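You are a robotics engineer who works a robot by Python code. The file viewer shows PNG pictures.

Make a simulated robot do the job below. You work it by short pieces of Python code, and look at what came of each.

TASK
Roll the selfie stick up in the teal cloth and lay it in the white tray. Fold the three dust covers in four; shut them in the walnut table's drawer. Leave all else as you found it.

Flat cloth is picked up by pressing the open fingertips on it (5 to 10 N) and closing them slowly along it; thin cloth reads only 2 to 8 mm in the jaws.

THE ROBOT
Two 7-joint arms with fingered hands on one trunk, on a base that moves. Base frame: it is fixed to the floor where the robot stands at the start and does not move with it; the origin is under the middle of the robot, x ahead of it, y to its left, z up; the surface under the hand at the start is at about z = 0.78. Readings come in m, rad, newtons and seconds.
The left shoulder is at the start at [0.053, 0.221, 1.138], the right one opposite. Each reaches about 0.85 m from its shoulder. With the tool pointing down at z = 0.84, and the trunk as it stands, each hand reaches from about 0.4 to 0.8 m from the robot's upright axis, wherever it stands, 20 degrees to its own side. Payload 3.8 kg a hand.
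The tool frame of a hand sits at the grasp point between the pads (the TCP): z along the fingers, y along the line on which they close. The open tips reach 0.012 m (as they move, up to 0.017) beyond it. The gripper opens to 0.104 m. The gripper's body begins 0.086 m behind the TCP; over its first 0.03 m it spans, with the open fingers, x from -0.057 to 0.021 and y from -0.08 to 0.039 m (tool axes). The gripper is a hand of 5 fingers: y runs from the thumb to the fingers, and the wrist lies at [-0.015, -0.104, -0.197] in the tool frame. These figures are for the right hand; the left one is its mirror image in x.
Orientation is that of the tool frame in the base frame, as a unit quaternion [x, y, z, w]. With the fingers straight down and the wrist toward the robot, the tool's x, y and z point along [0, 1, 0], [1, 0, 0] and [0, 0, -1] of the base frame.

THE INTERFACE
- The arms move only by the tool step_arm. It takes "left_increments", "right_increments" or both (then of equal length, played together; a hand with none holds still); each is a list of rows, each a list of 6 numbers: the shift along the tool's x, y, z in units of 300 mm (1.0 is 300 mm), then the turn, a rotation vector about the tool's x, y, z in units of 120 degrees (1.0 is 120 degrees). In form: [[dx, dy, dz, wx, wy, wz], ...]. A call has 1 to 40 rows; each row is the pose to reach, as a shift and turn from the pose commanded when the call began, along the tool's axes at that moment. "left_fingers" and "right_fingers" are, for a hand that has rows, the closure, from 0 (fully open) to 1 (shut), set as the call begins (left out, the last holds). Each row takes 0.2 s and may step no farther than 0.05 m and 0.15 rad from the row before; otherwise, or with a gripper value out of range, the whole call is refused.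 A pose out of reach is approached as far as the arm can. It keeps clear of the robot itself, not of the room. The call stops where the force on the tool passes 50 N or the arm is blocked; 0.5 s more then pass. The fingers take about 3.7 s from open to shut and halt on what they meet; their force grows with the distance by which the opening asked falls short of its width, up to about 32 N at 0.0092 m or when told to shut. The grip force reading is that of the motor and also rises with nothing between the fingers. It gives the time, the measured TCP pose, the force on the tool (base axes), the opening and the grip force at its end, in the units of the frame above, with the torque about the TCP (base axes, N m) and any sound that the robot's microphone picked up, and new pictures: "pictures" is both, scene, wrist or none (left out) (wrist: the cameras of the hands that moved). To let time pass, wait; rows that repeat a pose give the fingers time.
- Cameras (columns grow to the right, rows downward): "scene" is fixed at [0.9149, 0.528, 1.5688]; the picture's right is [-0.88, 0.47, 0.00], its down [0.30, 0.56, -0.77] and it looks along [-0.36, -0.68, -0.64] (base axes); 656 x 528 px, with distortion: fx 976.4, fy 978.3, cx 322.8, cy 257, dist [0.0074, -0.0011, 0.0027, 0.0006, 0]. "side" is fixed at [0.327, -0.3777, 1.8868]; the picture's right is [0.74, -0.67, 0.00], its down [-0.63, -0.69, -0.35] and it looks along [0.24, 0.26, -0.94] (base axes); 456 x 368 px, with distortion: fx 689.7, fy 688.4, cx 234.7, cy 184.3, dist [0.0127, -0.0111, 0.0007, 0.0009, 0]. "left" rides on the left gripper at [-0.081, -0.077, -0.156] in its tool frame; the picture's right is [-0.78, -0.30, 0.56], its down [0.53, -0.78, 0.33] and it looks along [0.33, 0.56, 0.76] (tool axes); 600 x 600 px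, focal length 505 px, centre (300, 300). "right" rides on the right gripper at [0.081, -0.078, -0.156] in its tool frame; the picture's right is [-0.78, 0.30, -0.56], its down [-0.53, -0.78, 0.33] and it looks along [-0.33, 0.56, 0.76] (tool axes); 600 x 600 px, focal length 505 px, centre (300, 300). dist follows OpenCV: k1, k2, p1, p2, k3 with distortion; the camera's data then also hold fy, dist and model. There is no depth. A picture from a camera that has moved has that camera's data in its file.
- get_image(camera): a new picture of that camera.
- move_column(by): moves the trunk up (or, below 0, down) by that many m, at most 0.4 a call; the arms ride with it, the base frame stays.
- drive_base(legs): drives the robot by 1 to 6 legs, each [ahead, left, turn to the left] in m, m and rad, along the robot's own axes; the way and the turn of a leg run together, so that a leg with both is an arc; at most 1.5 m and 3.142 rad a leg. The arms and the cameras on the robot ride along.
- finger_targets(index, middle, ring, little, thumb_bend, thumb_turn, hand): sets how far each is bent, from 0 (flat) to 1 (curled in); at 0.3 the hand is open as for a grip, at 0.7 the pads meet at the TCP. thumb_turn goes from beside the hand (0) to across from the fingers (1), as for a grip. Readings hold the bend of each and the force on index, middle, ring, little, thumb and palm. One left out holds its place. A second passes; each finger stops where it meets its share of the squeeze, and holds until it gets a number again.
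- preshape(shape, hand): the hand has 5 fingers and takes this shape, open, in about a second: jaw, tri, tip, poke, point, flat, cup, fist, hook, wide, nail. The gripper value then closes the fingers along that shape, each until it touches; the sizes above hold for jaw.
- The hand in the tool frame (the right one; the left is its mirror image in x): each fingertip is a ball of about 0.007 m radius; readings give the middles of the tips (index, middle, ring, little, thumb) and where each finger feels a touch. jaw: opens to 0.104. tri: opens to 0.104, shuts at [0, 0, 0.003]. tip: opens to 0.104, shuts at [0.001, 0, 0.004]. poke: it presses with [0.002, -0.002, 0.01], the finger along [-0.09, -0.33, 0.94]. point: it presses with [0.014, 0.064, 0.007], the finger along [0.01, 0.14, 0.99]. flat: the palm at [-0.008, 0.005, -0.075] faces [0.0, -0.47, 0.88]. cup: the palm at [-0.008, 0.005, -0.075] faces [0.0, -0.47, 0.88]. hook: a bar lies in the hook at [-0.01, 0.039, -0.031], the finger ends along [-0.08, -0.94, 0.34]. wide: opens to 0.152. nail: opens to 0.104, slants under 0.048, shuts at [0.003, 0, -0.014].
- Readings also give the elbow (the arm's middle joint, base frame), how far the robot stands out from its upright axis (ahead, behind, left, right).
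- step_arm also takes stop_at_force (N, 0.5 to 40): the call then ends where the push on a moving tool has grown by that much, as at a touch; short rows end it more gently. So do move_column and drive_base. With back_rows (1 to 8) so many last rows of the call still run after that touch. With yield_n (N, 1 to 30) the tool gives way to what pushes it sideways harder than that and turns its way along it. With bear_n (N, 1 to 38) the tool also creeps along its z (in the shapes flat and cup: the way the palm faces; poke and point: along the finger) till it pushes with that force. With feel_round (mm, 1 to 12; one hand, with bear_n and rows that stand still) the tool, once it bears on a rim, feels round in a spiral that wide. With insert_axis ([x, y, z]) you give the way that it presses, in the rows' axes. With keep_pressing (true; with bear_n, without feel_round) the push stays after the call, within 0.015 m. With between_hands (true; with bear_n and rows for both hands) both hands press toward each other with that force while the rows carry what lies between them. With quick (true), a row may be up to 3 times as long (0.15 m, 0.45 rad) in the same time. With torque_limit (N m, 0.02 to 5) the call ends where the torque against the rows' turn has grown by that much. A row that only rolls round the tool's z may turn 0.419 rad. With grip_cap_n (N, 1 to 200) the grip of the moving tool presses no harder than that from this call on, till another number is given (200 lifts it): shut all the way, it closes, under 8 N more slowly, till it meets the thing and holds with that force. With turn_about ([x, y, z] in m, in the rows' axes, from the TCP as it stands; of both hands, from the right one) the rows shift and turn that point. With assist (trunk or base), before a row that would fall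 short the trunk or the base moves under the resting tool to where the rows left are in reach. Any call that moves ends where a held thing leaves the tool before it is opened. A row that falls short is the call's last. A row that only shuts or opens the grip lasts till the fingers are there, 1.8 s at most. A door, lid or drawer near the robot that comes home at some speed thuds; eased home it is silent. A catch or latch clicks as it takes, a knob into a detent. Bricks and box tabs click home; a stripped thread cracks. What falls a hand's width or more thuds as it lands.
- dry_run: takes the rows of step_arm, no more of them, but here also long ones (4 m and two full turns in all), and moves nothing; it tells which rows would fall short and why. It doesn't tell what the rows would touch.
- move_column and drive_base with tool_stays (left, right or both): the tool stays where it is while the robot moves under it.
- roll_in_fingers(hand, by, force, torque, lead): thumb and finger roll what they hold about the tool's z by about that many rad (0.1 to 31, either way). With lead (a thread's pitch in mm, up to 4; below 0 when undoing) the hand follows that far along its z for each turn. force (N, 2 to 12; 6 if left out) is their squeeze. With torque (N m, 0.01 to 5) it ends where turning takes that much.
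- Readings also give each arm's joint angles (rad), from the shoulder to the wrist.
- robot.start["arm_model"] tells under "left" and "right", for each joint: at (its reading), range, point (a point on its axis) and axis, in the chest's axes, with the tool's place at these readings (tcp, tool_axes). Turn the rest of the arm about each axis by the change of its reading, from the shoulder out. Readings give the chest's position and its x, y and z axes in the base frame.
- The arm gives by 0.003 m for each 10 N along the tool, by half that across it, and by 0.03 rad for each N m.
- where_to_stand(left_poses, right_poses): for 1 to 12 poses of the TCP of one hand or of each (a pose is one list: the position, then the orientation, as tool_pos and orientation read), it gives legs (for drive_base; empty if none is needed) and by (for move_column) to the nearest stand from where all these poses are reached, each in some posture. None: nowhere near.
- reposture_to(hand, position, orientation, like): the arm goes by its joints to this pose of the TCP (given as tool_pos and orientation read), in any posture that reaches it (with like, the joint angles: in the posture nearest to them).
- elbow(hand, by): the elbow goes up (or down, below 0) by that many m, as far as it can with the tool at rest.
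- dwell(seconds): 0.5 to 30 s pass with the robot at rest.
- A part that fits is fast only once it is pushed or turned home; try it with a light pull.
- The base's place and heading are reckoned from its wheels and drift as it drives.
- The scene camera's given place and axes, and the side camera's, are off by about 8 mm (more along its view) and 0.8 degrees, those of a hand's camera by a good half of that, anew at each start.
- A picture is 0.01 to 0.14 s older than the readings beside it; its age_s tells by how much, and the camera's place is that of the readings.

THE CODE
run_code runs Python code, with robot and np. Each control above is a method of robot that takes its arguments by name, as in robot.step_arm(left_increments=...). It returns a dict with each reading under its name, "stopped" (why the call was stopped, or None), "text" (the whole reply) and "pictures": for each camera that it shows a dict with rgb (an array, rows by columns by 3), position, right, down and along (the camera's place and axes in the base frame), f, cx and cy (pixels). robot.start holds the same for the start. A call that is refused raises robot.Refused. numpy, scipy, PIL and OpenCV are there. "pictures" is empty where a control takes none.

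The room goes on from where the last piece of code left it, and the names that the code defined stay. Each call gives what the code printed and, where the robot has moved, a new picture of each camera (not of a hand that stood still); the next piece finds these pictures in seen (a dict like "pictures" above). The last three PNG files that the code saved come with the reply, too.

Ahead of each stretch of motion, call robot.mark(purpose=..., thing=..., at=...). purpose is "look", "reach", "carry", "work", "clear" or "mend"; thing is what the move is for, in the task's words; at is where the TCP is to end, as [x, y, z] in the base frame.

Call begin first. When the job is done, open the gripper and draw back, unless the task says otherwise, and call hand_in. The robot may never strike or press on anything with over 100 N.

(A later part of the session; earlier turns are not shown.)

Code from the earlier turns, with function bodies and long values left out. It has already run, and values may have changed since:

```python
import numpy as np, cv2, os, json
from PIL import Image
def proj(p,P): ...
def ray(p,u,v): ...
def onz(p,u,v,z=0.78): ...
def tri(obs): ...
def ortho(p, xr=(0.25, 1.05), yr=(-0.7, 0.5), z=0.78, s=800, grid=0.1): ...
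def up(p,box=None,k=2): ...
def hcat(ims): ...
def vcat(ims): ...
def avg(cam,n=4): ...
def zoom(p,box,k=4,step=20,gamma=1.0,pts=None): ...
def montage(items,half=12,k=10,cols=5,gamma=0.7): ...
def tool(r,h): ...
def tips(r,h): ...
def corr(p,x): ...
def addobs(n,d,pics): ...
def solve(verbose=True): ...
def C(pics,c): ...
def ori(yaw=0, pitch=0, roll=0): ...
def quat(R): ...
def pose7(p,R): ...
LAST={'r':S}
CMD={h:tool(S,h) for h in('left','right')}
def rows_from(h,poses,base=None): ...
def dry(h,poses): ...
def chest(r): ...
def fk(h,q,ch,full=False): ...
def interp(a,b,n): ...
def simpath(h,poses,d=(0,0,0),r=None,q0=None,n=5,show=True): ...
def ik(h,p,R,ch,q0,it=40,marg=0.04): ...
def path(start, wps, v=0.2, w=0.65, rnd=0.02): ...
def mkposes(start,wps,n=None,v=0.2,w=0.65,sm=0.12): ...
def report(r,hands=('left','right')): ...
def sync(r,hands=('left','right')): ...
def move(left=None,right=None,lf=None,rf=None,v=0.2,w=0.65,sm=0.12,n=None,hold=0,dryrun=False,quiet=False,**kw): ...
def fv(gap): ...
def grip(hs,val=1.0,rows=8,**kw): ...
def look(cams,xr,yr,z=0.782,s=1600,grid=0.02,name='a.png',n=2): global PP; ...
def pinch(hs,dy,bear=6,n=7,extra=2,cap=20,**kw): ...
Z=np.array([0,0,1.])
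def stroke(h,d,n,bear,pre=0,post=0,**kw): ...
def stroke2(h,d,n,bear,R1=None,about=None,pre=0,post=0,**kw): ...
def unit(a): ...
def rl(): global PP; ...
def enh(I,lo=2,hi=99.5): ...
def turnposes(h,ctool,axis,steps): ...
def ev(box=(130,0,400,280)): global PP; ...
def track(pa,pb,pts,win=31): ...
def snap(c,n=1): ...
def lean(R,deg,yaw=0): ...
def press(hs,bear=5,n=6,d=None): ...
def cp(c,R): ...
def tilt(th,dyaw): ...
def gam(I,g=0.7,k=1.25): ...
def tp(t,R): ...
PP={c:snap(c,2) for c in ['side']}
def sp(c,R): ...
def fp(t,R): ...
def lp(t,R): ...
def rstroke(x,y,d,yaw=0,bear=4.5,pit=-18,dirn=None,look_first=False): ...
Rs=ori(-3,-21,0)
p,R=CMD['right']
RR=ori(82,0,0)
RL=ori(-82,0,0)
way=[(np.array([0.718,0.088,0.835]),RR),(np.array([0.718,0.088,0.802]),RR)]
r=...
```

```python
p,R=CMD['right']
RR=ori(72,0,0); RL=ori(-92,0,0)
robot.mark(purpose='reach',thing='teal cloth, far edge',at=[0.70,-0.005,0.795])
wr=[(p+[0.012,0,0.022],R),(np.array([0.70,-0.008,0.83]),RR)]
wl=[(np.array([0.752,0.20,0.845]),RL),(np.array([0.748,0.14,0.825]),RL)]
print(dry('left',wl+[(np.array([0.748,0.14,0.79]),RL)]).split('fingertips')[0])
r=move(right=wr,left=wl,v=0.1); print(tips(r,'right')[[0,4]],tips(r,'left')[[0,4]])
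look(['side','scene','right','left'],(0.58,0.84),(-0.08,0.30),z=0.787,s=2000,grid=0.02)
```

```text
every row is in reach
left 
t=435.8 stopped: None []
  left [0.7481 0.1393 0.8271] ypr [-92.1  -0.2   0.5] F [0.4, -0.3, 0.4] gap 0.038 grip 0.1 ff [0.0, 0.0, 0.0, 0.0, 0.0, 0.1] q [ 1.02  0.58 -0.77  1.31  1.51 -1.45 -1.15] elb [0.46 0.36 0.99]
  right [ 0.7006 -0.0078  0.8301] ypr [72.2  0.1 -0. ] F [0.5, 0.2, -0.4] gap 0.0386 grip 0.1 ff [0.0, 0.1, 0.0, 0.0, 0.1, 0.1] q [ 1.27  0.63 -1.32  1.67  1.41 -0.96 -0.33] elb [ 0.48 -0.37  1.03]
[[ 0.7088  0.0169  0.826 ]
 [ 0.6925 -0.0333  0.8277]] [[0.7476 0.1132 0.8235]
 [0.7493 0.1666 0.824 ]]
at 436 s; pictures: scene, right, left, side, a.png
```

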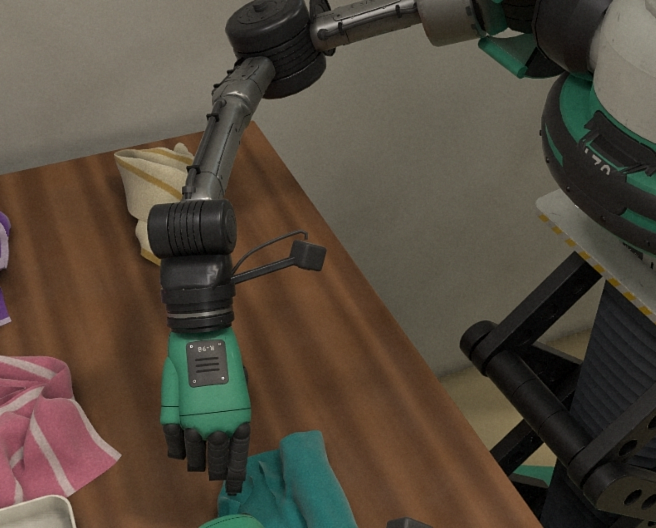

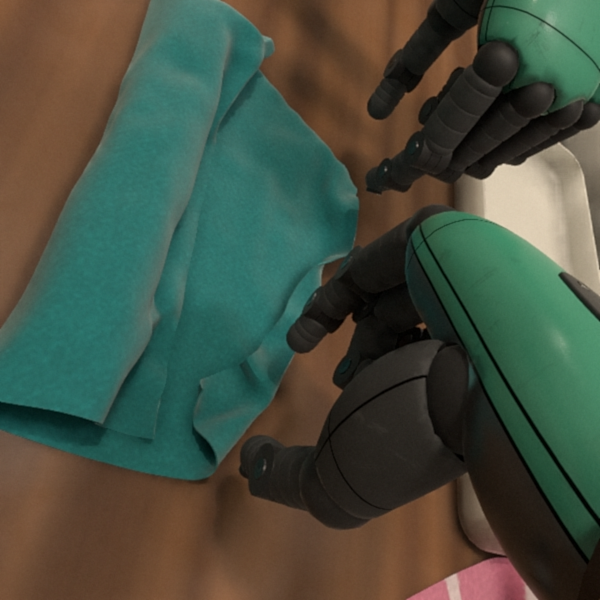

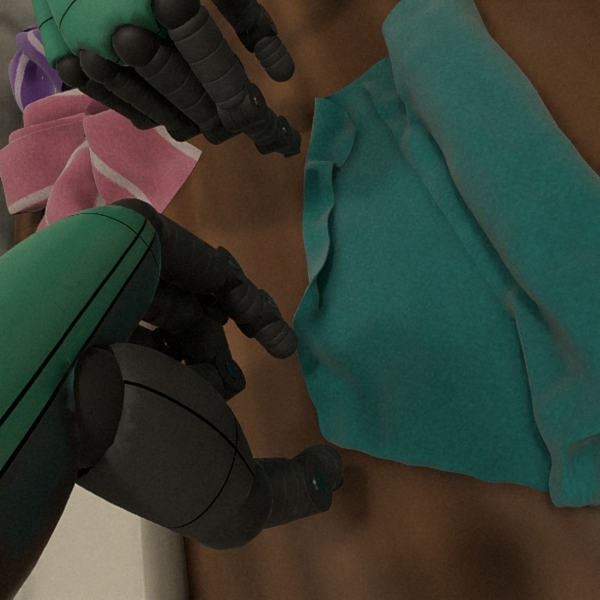

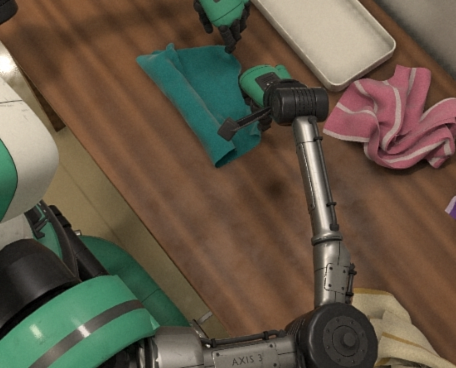

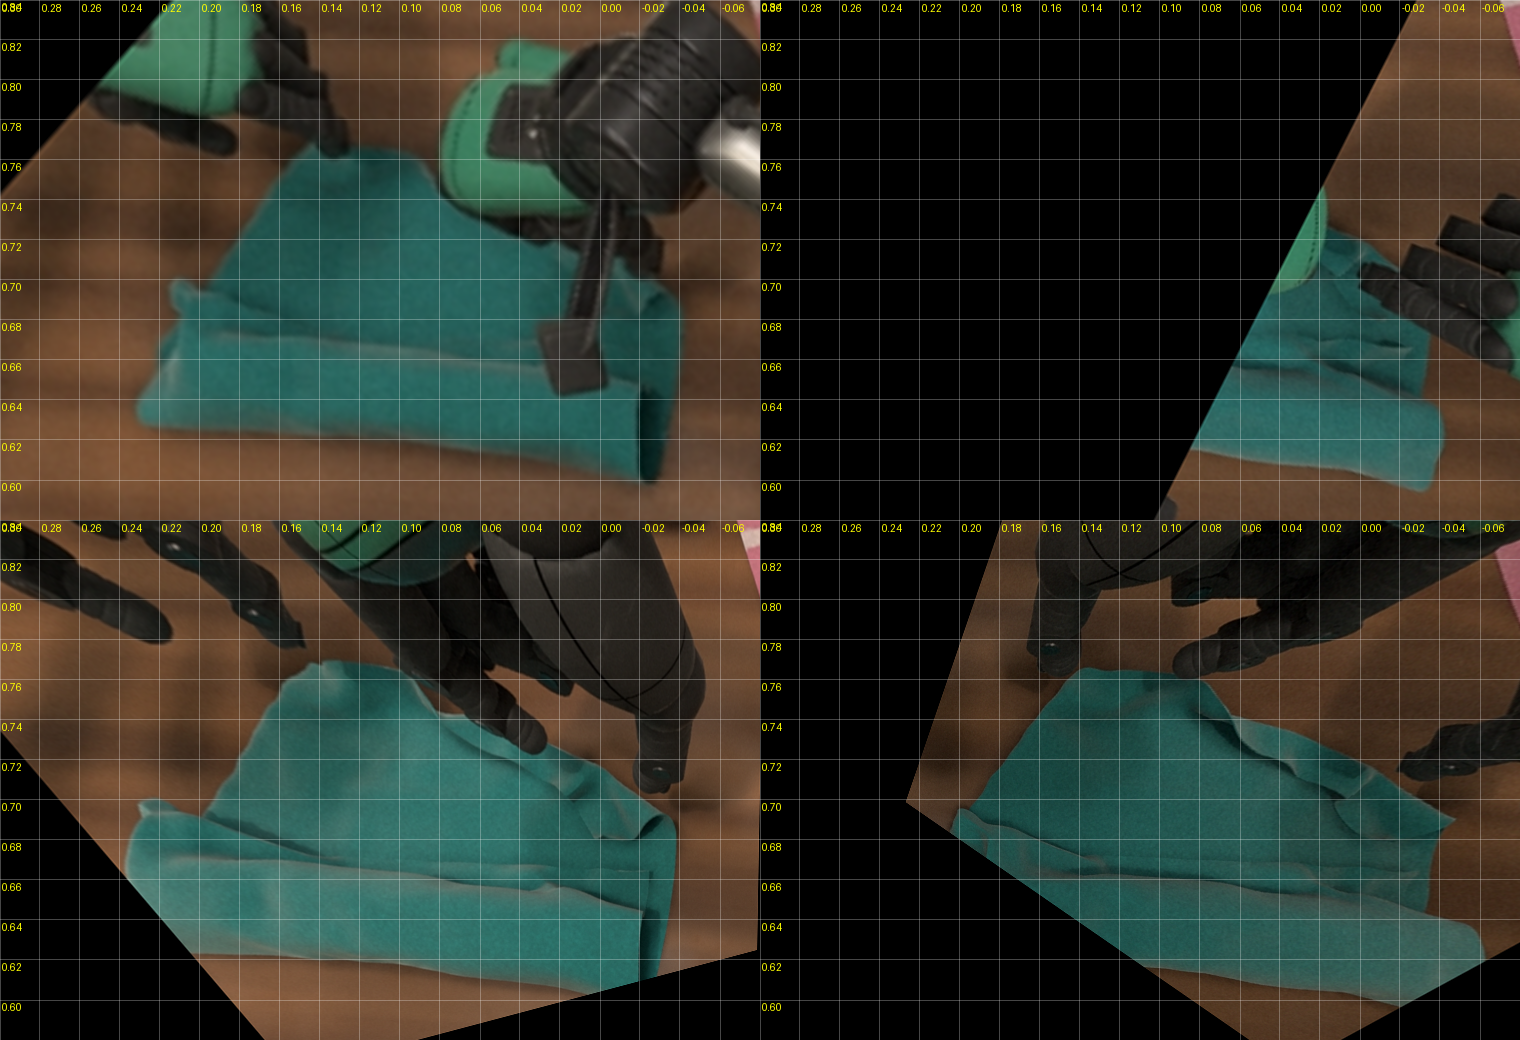

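```python
RR=ori(64,-2,0); RL=ori(-92,-2,0)
wr=[(np.array([0.701,0.006,0.815]),RR),(np.array([0.701,0.006,0.7965]),RR)]
wl=[(np.array([0.748,0.126,0.812]),RL),(np.array([0.748,0.126,0.795]),RL)]
move(right=wr,left=wl,v=0.06,dryrun=True)
r=move(right=wr,left=wl,v=0.06); print(tips(r,'right')[[0,4]],tips(r,'left')[[0,4]])
look(['right','left'],(0.62,0.82),(-0.08,0.22),z=0.787,s=2600,grid=0.02)
```

```text
6 rows; every row is in reach
left 
t=437.3 stopped: None []
  left [0.7484 0.1259 0.7981] ypr [-92.1  -1.9   0.6] F [0.2, -0.3, 0.5] gap 0.038 grip 0.1 ff [0.1, 0.0, 0.1, 0.1, 0.1, 0.1] q [ 0.98  0.55 -0.77  1.26  1.51 -1.4  -1.2 ] elb [0.46 0.35 0.98]
  right [0.7016 0.0062 0.7964] ypr [64.3 -1.9 -0. ] F [0.2, -0.1, 0.1] gap 0.0386 grip 0.1 ff [0.0, 0.1, 0.0, 0.0, 0.0, 0.0] q [ 1.2   0.61 -1.35  1.68  1.23 -0.85 -0.13] elb [ 0.47 -0.37  1.02]
[[ 0.7132  0.0296  0.7933]
 [ 0.6901 -0.0179  0.793 ]] [[0.7479 0.0997 0.7953]
 [0.7496 0.1531 0.7942]]
at 437 s; pictures: scene, right, left, side, a.png
```

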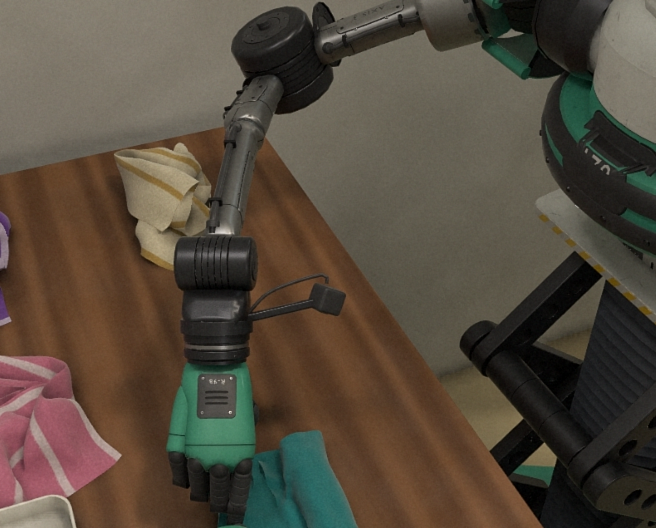

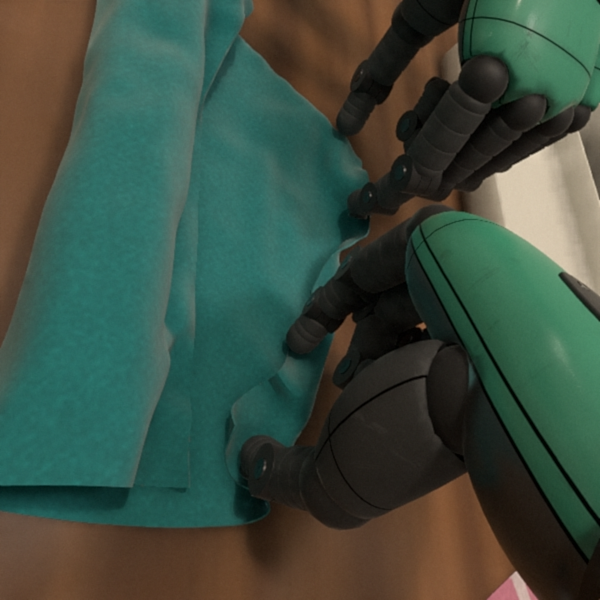

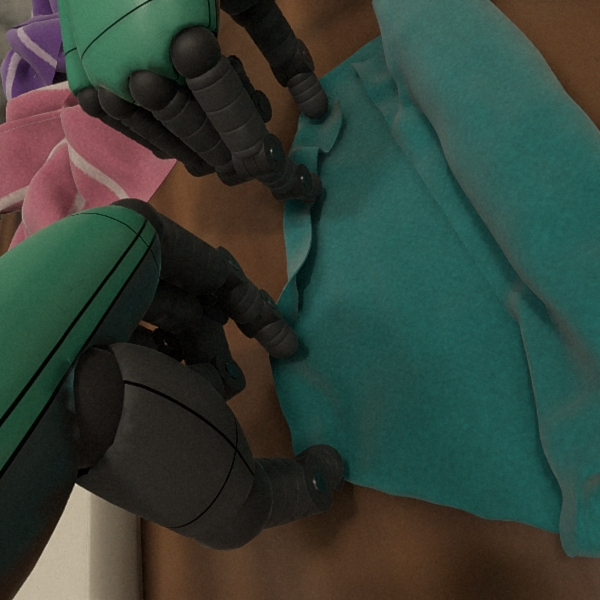

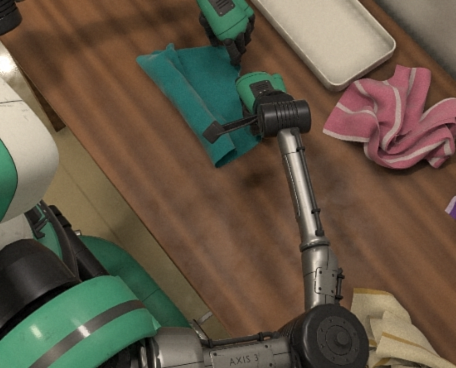

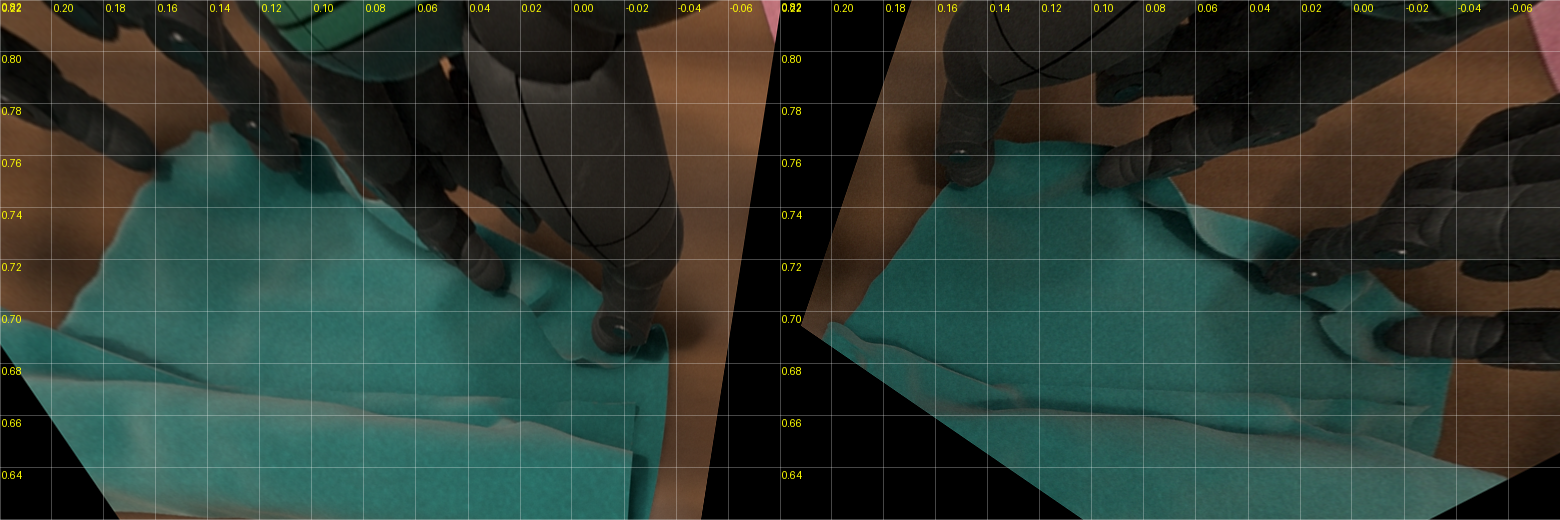

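```python
pr,RR=CMD['right']
r=press(['left'],bear=5,n=6,d={'left':[0,-0.005,-0.004]})
r=pinch(['left'],0.010,bear=5)
r=move(right=[(pr+[0.003,-0.001,-0.0028],RR)],v=0.03,n=2,quiet=True)
pr,RR=CMD['right']
r=move(right=[(pr+RR[:,1]*0.009,RR)],rf=1.0,n=7,hold=2,sm=0.02,grip_cap_n=20); print(tips(r,'right')[[0,4]])
PP={c:snap(c) for c in ['left','right']}
hcat([gam(Image.fromarray(PP['left']['rgb']).crop((150,50,450,500)).resize((600,900),Image.BICUBIC)),gam(Image.fromarray(PP['right']['rgb']).crop((150,100,450,550)).resize((600,900),Image.BICUBIC))]).save('a.png')
```

```text
t=439.1 stopped: None []
  left [0.7484 0.1198 0.7889] ypr [-92.   -1.8   0.8] F [0.0, 0.5, 6.7] gap 0.0357 grip 0.0 ff [0.1, 0.1, 0.0, 0.1, 0.0, 0.1] q [ 0.98  0.53 -0.78  1.25  1.49 -1.38 -1.21] elb [0.46 0.35 0.97]
t=441.7 stopped: None []
  left [0.748  0.1103 0.7874] ypr [-92.   -1.9   0.7] F [-0.2, -0.2, 1.9] gap 0.0 grip 19.7 ff [0.1, 0.0, 0.1, 0.1, 0.1, 0.0] q [ 0.98  0.51 -0.79  1.25  1.48 -1.37 -1.19] elb [0.46 0.34 0.97]
['left_fingertips: [[-0.0013, 0.004, 0.0035], [0.0088, -0.0029, -0.0529], [0.0242, -0.0072, -0.0601], [0.0358, -0.007, -0.0656], [0.0047, -0.0061, 0.0018]]', 'right_fingertips: [[-0.0003, 0.026, 0.004], [-0.0092, -0.0035, -0.0468], [-0.0251, -0.0067, -0.0557], [-0.0355, -0.0085, -0.0623], [-0.0001, -0.0268, 0.0025]]']
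t=447.4 stopped: None []
  right [0.7081 0.0125 0.7941] ypr [64.3 -1.9 -0. ] F [0.4, 0.0, -0.3] gap 0.0 grip 19.6 ff [0.0, 0.0, 0.0, 0.0, 0.1, 0.0] q [ 1.21  0.58 -1.35  1.63  1.23 -0.85 -0.14] elb [ 0.48 -0.36  1.01]
[[0.7001 0.0052 0.7951]
 [0.7154 0.0133 0.795 ]]
at 447 s; pictures: scene, right, left, side, a.png
```

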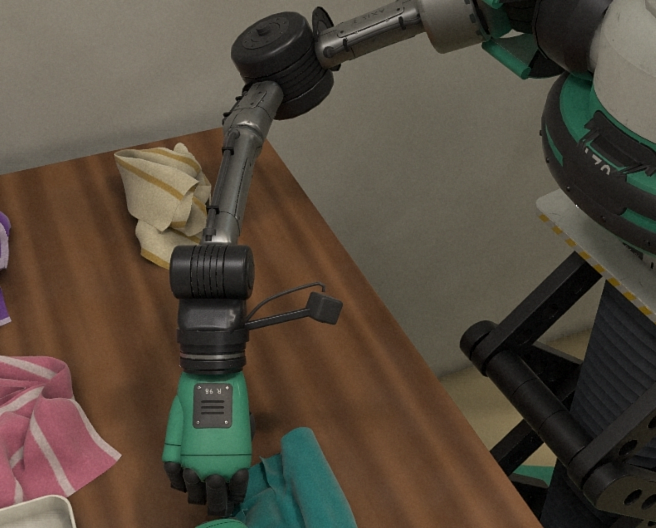

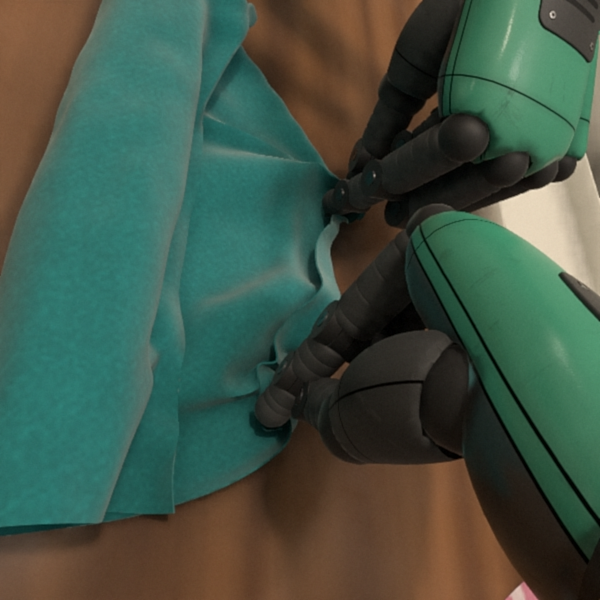

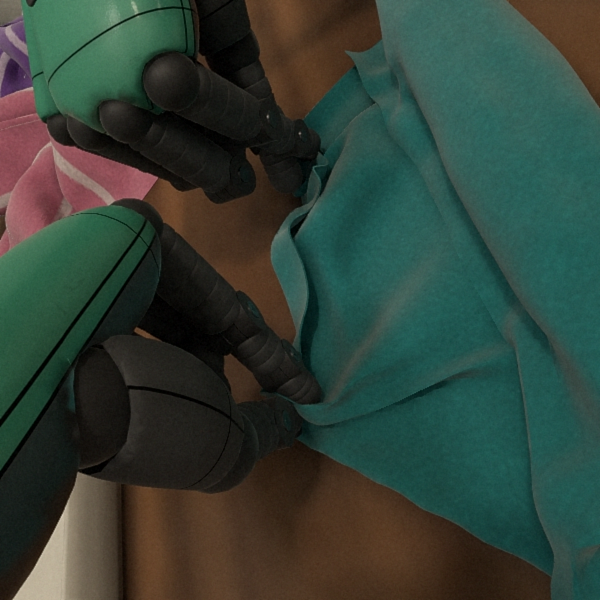

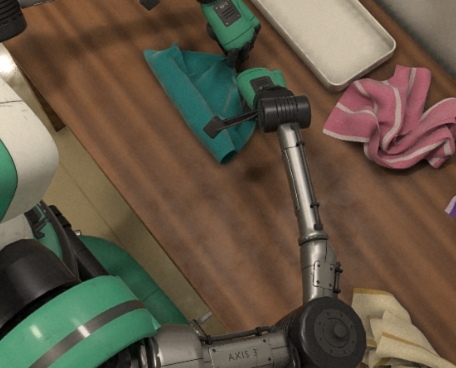

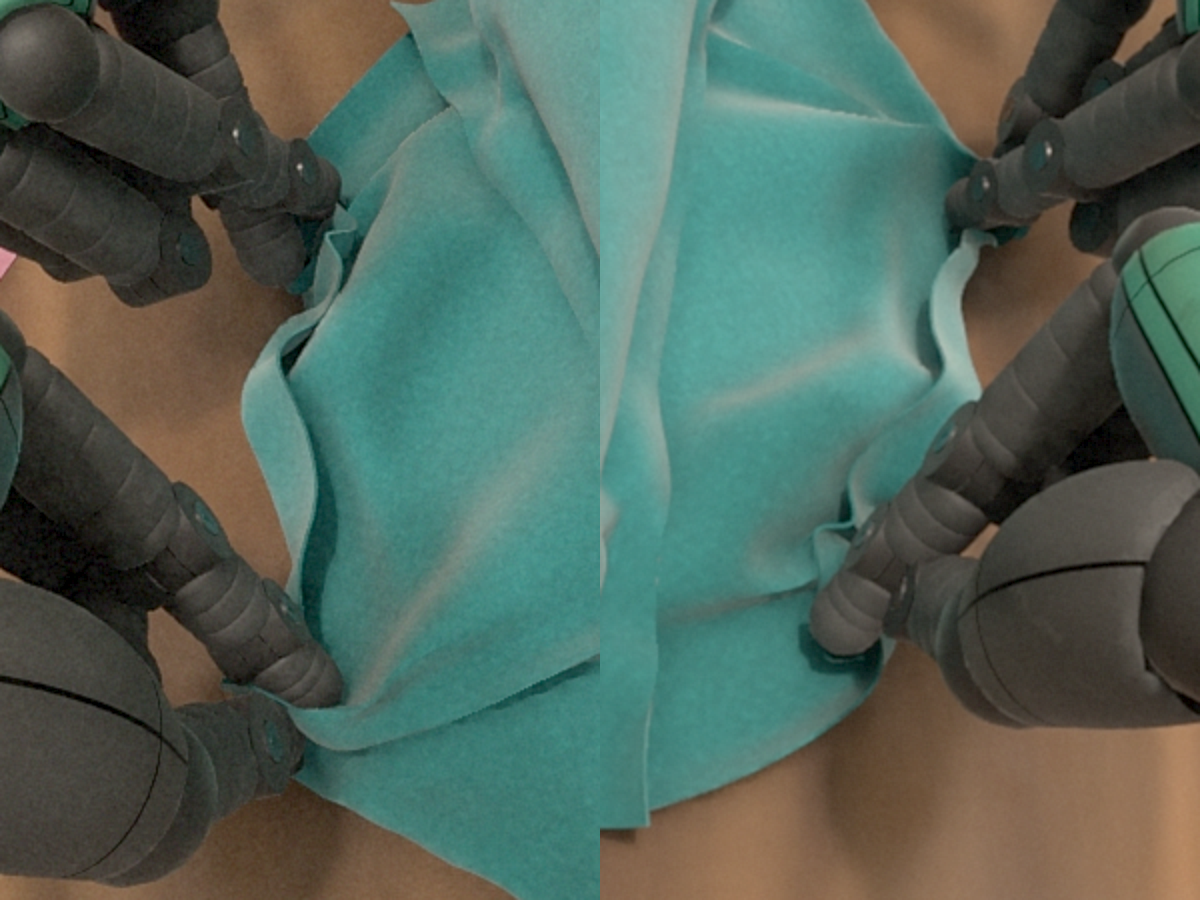

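```python
pr,RR=CMD['right']
r=move(right=[(pr+[0,0,0.008],RR),(np.array([0.702,0.004,0.80]),RR)],rf=fv(0.034),n=7,v=0.03); print(tips(r,'right')[[0,4]])
look(['right','left'],(0.62,0.82),(-0.08,0.22),z=0.787,s=2600,grid=0.02)
```

```text
t=448.9 stopped: None []
  right [0.7028 0.0043 0.8   ] ypr [64.3 -1.9 -0. ] F [0.6, 0.2, 0.1] gap 0.0348 grip 0.1 ff [0.0, 0.1, 0.0, 0.1, 0.1, 0.0] q [ 1.21  0.61 -1.34  1.68  1.23 -0.86 -0.14] elb [ 0.47 -0.37  1.02]
[[ 0.7131  0.0258  0.7963]
 [ 0.6923 -0.0184  0.7965]]
at 449 s; pictures: scene, right, side, a.png
```

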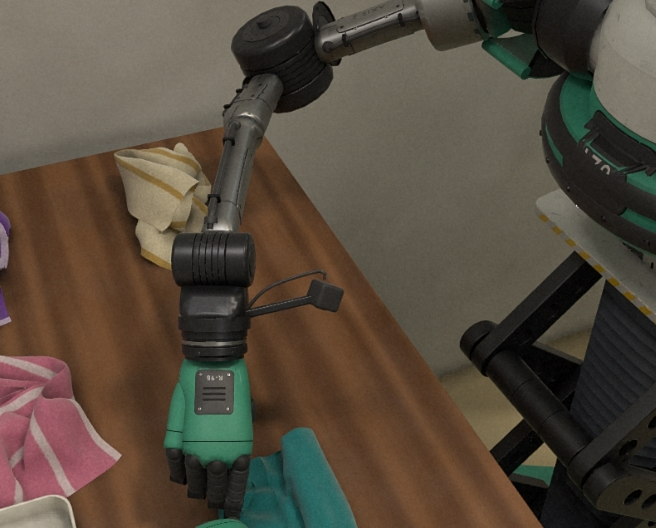

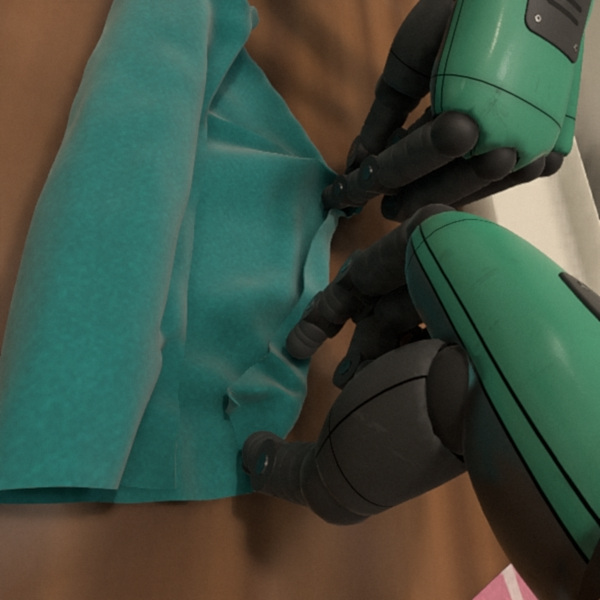

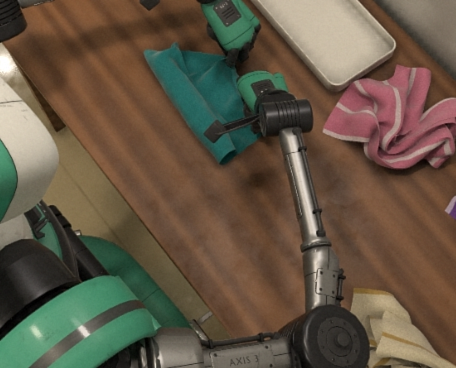

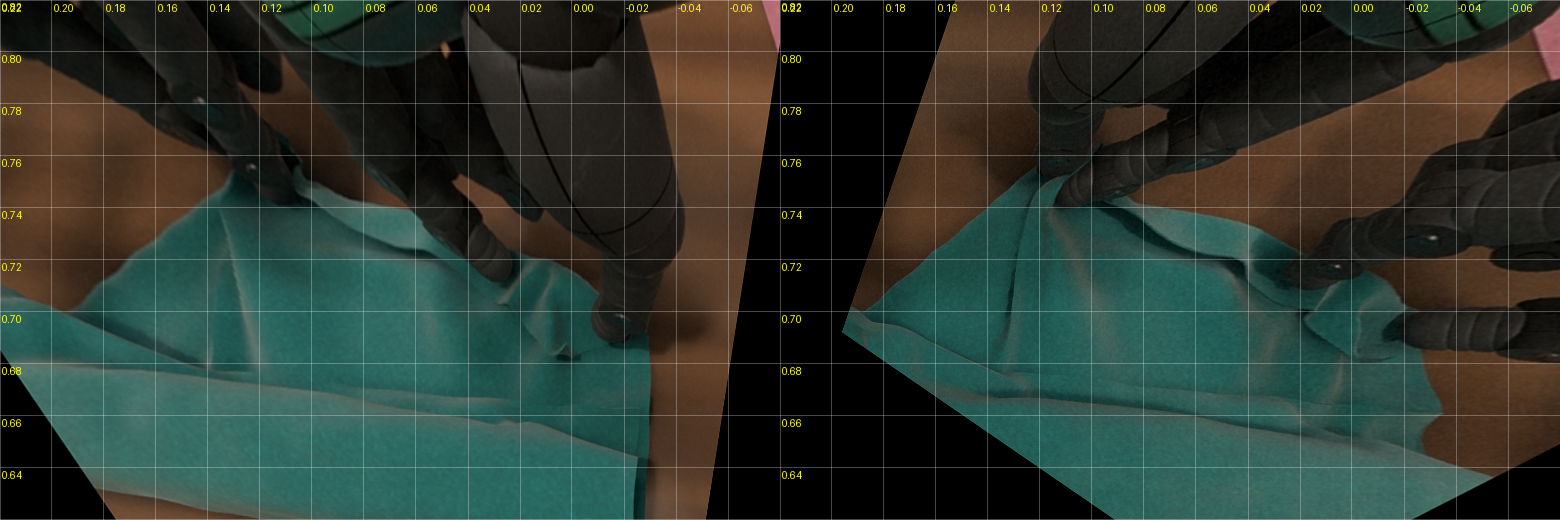

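```python
r=press(['right'],bear=4,n=5,d={'right':[-0.002,0.003,-0.004]})
r=pinch(['right'],0.006,bear=4,cap=12)
print(tips(r,'right')[[0,4]])
PP={c:snap(c) for c in ['left','right']}
hcat([gam(Image.fromarray(PP['left']['rgb']).crop((150,50,450,500)).resize((600,900),Image.BICUBIC)),gam(Image.fromarray(PP['right']['rgb']).crop((150,100,450,550)).resize((600,900),Image.BICUBIC))]).save('a.png')
```

```text
t=450.1 stopped: None []
  right [0.7006 0.0067 0.7951] ypr [64.3 -1.8 -0.1] F [0.8, -1.0, 5.4] gap 0.0354 grip 0.0 ff [0.0, 0.0, 0.0, 0.0, 0.0, 0.1] q [ 1.2   0.61 -1.35  1.68  1.22 -0.86 -0.13] elb [ 0.47 -0.36  1.02]
t=454.1 stopped: None []
  right [0.7024 0.0127 0.7956] ypr [64.3 -1.9 -0. ] F [0.0, -1.3, 4.2] gap 0.0 grip 11.9 ff [0.0, 0.1, 0.0, 0.1, 0.0, 0.1] q [ 1.2   0.59 -1.34  1.66  1.22 -0.86 -0.13] elb [ 0.48 -0.36  1.01]
['left_fingertips: [[-0.003, 0.001, 0.0025], [0.0087, -0.0017, -0.0586], [0.0255, -0.0036, -0.066], [0.0371, -0.0052, -0.0701], [0.0084, -0.0033, 0.0004]]', 'right_fingertips: [[0.0013, 0.0039, 0.0042], [-0.0087, -0.0022, -0.0588], [-0.0247, -0.0042, -0.0663], [-0.0373, -0.0059, -0.0711], [-0.0012, -0.0087, 0.0037]]']
[[0.703  0.0169 0.7915]
 [0.6998 0.0045 0.7916]]
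at 454 s; pictures: scene, right, side, a.png
```

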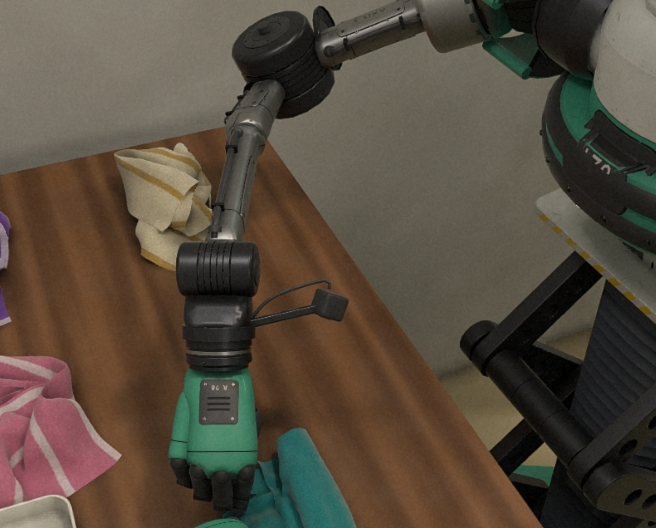

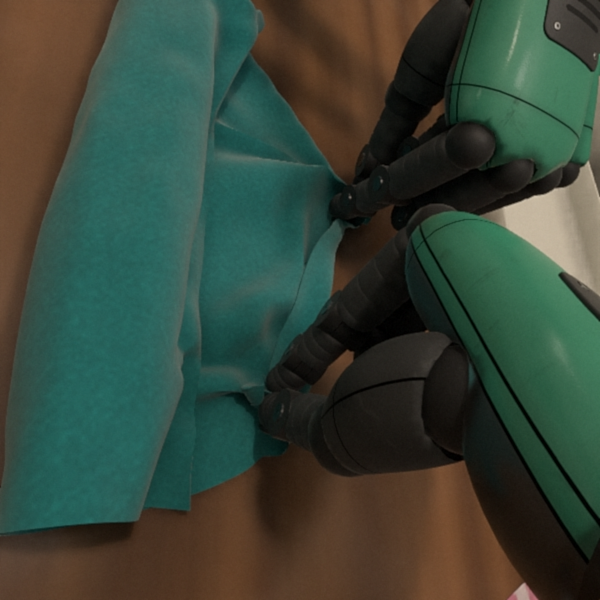

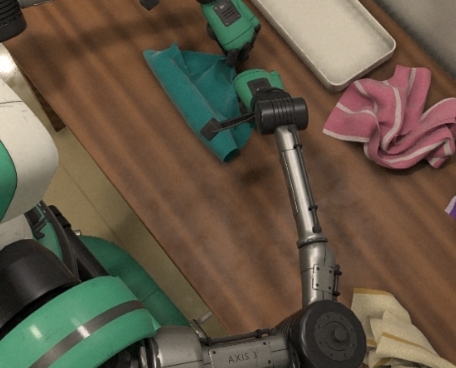

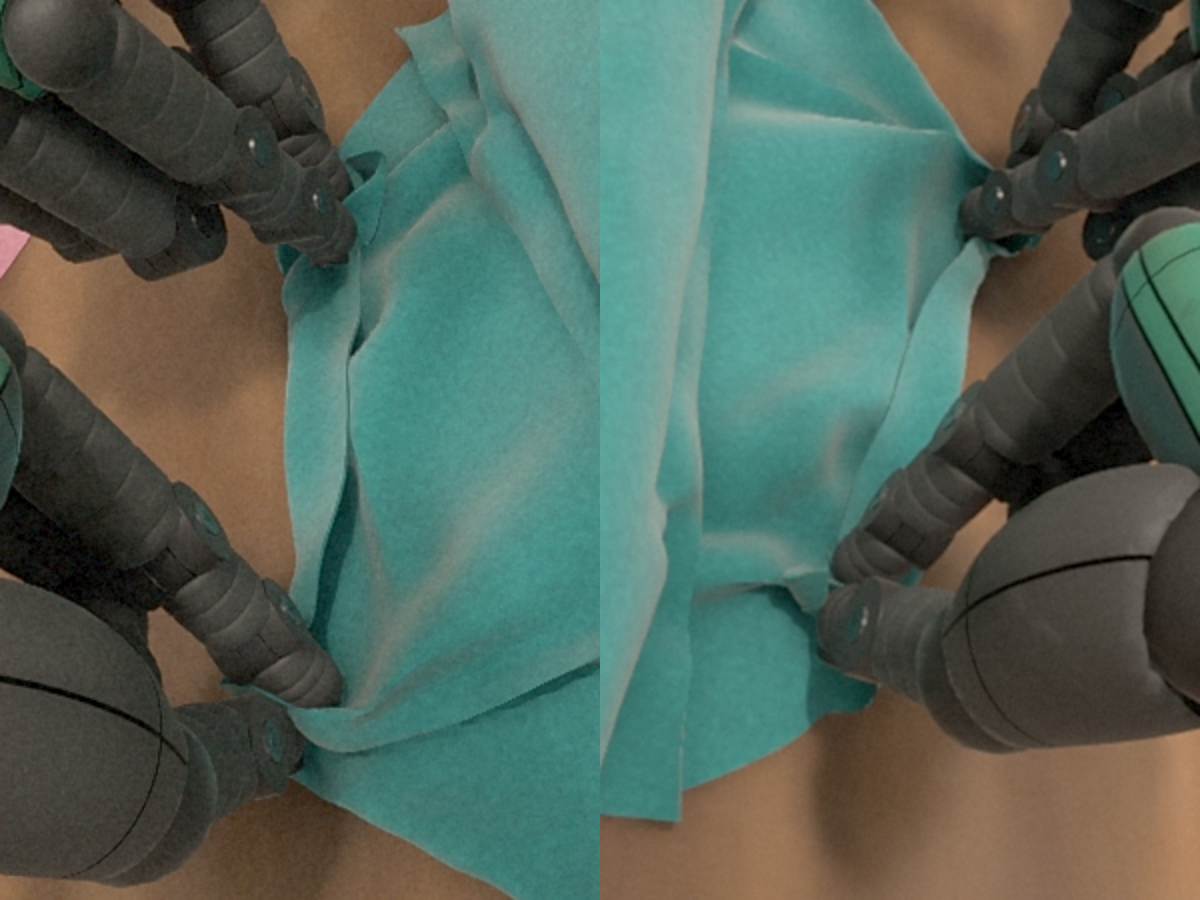

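```python
import inspect
look(['side','scene'],(0.55,0.85),(-0.1,0.3),z=0.79,s=1800,grid=0.05,name='a.png')
L=snap('left');Rr=snap('right')
hcat([Image.fromarray(L['rgb']),Image.fromarray(Rr['rgb'])]).save('b.png')
Image.fromarray(PP['scene']['rgb']).resize((1312,1056),Image.BICUBIC).save('c.png')
report(LAST['r'])
```

```text
t=454.1 stopped: None []
  left [0.7478 0.1102 0.7867] ypr [-92.   -2.1   0.7] F [0.2, -0.4, 0.9] gap 0.0 grip 19.5 ff [0.0, 0.0, 0.0, 0.0, 0.0, 0.0] q [ 0.98  0.51 -0.79  1.25  1.48 -1.37 -1.2 ] elb [0.46 0.34 0.97]
  right [0.7024 0.0127 0.7956] ypr [64.3 -1.9 -0. ] F [0.0, -1.3, 4.2] gap 0.0 grip 11.9 ff [0.0, 0.1, 0.0, 0.1, 0.0, 0.1] q [ 1.2   0.59 -1.34  1.66  1.22 -0.86 -0.13] elb [ 0.48 -0.36  1.01]
at 454 s; pictures: a.png, b.png, c.png
```

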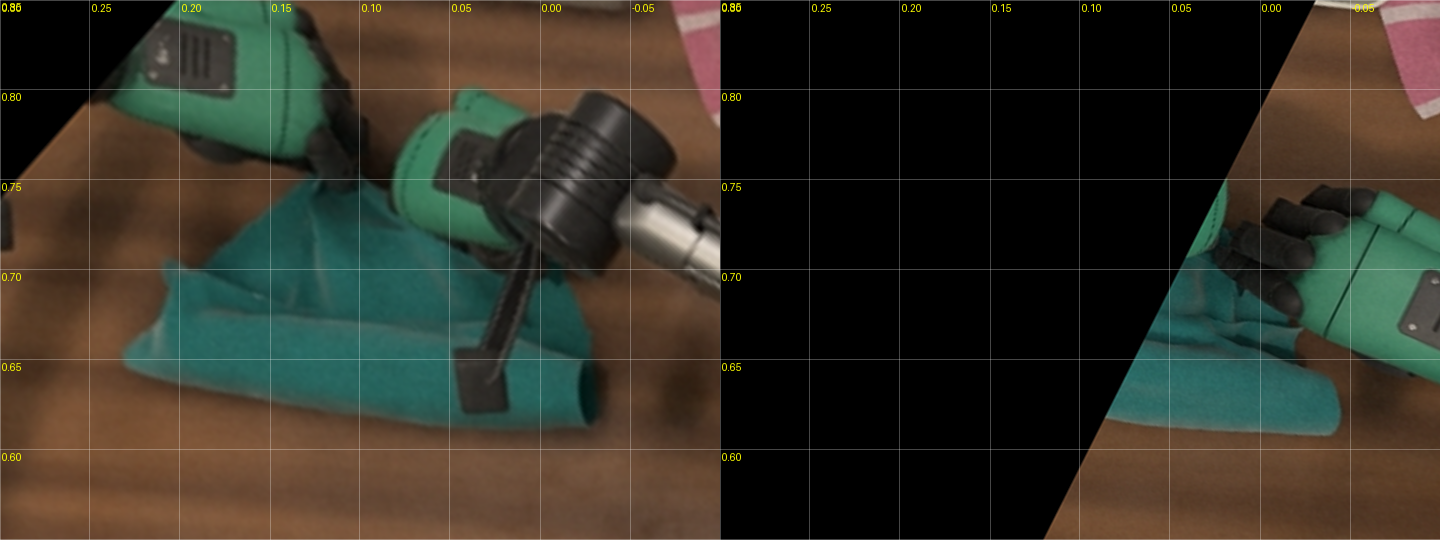

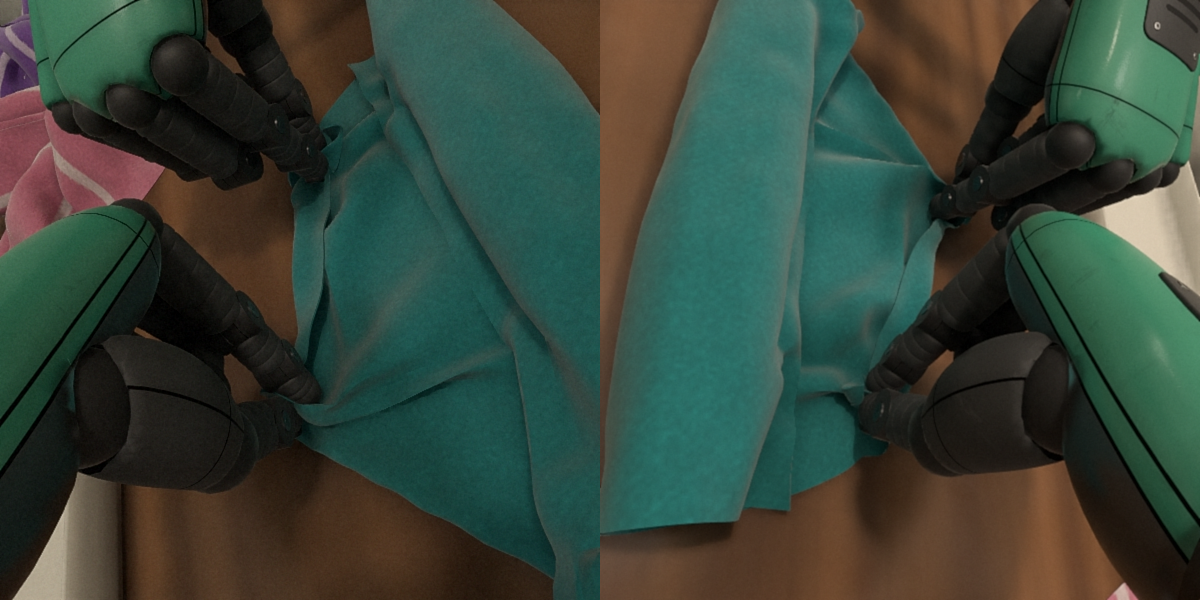

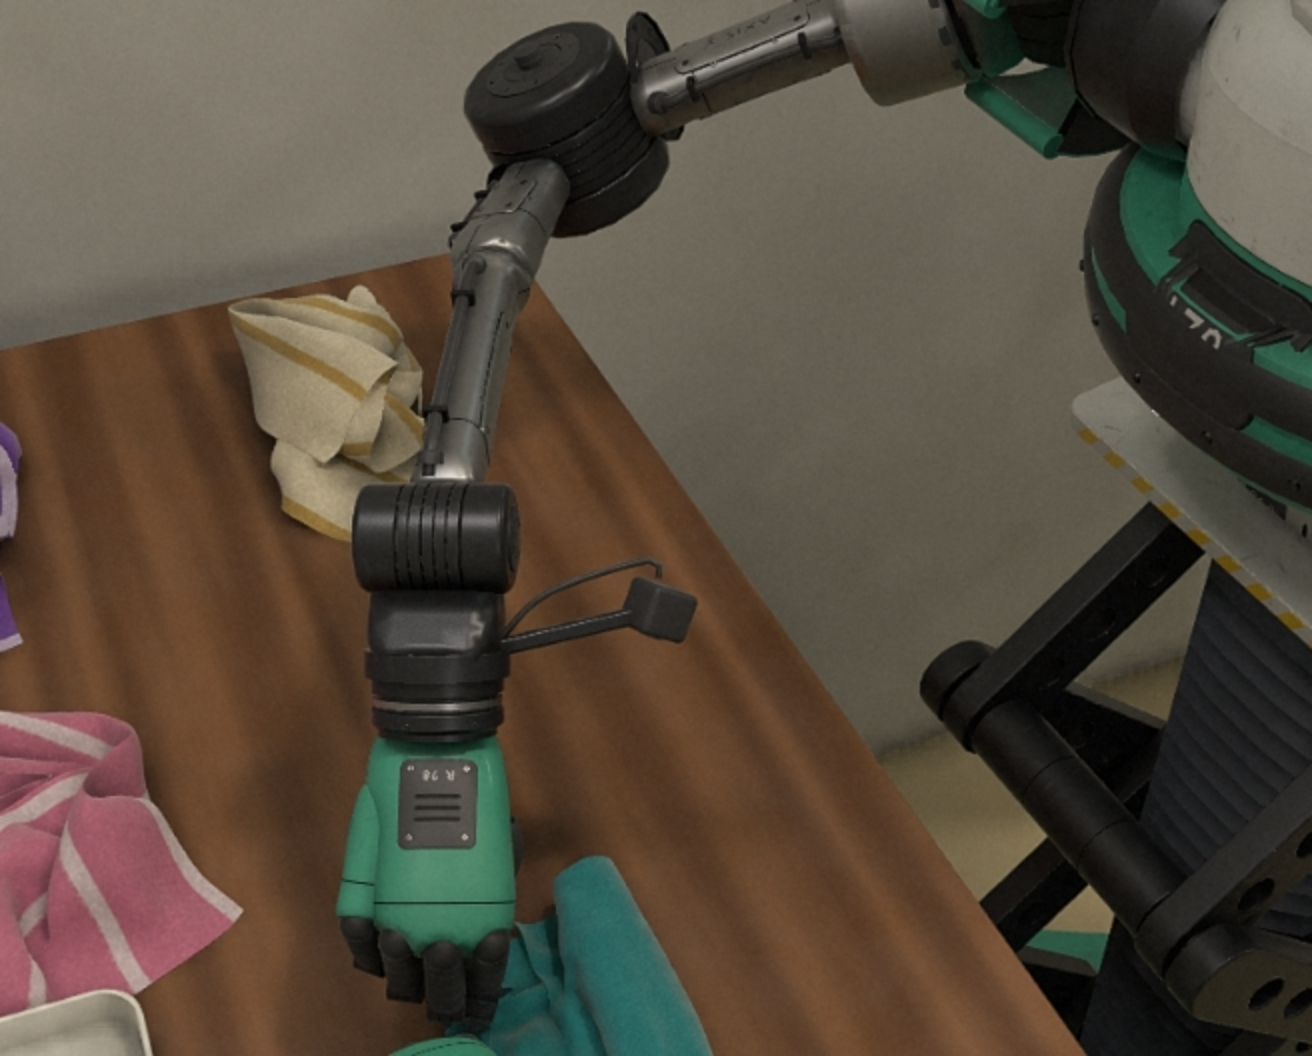

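```python
ax=np.array([np.sin(np.radians(9)),np.cos(np.radians(9)),0]); nn=np.array([ax[1],-ax[0],0]); C0=np.array([0.643,0.09,0.0])
RL0=CMD['left'][1].copy(); RR0=CMD['right'][1].copy()
def invol(L,th,r=0.019,cz=0.797,over=0.0):
    t=np.radians(th); rem=L-r*t+over
    return r*np.sin(t)+rem*np.cos(t), cz-r*np.cos(t)+rem*np.sin(t)
WL=[];WRr=[]
for th in [20,45,70,95,120,145,170,190]:
    f=th/190
    n_,z_=invol(0.1006,th,over=0.012*min(1,th/60)); z_=max(z_,0.795)
    WL.append((C0+ax*(0.036+0.005*f)+nn*n_+Z*(z_-0.002),lean(RL0,-22*f,-9)))
    n_,z_=invol(0.070,min(th,175),over=0.016*min(1,th/60)); z_=max(z_,0.797)
    WRr.append((C0+ax*(-0.067-0.003*f)+nn*n_+Z*(z_+0.005),lean(RR0,-22*f,-9)))
    print(th,WL[-1][0].round(3),WRr[-1][0].round(3),np.linalg.norm(WL[-1][0]-WRr[-1][0]).round(3))
r=move(left=WL,right=WRr,v=0.08,dryrun=True)
```

```text
20 [0.746 0.111 0.811] [0.703 0.012 0.808] 0.107
45 [0.728 0.114 0.849] [0.693 0.014 0.836] 0.107
70 [0.697 0.12  0.872] [0.671 0.017 0.855] 0.108
95 [0.661 0.126 0.877] [0.646 0.02  0.858] 0.109
120 [0.629 0.132 0.868] [0.626 0.023 0.852] 0.11
145 [0.608 0.136 0.848] [0.612 0.025 0.839] 0.112
170 [0.598 0.138 0.823] [0.607 0.025 0.826] 0.113
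190 [0.598 0.139 0.805] [0.606 0.025 0.823] 0.115
18 rows; every row is in reach
left
at 454 s; pictures: scene, side
```

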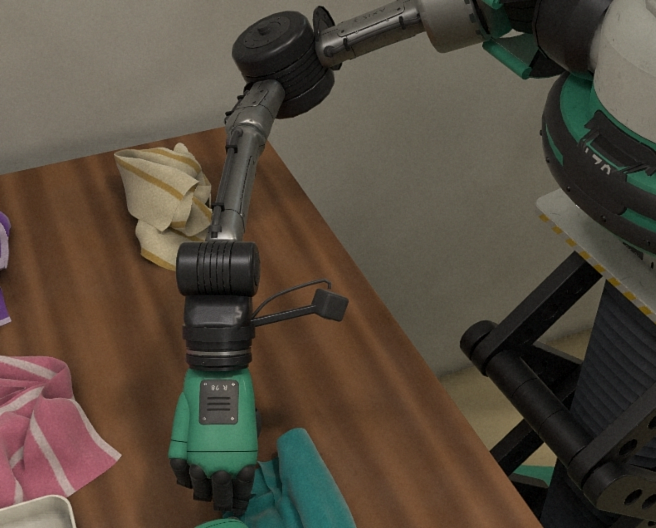

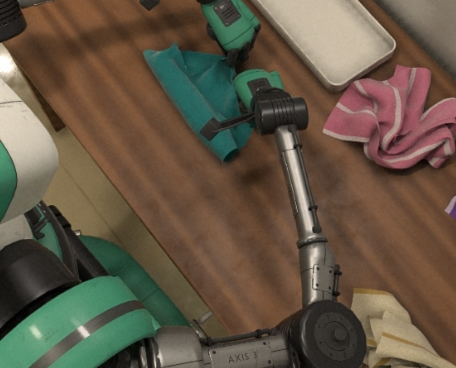

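```python
robot.mark(purpose="work",thing="teal cloth",at=[0.598,0.139,0.805])
r=move(left=WL[:6],right=WRr[:6],v=0.08,grip_cap_n=12)
look(['side','scene'],(0.52,0.82),(-0.1,0.3),z=0.80,s=1800,grid=0.05,name='a.png')
```

```text
t=457.4 stopped: None []
  left [0.6082 0.136  0.8472] ypr [-92.9  -4.4  17.2] F [0.7, -0.4, 0.1] gap 0.0 grip 12.0 ff [0.0, 0.1, 0.0, 0.0, 0.0, 0.0] q [ 0.48  1.09 -0.54  2.18  1.49 -1.02 -1.01] elb [0.32 0.47 1.01]
  right [0.6124 0.0245 0.8375] ypr [ 65.2  -6.3 -16. ] F [0.7, -0.3, 0.2] gap 0.0 grip 12.0 ff [0.1, 0.0, 0.0, 0.1, 0.0, 0.1] q [ 1.13  0.72 -1.4   2.2   0.58 -1.    0.34] elb [ 0.45 -0.39  1.01]
at 457 s; pictures: scene, right, left, side, a.png
```

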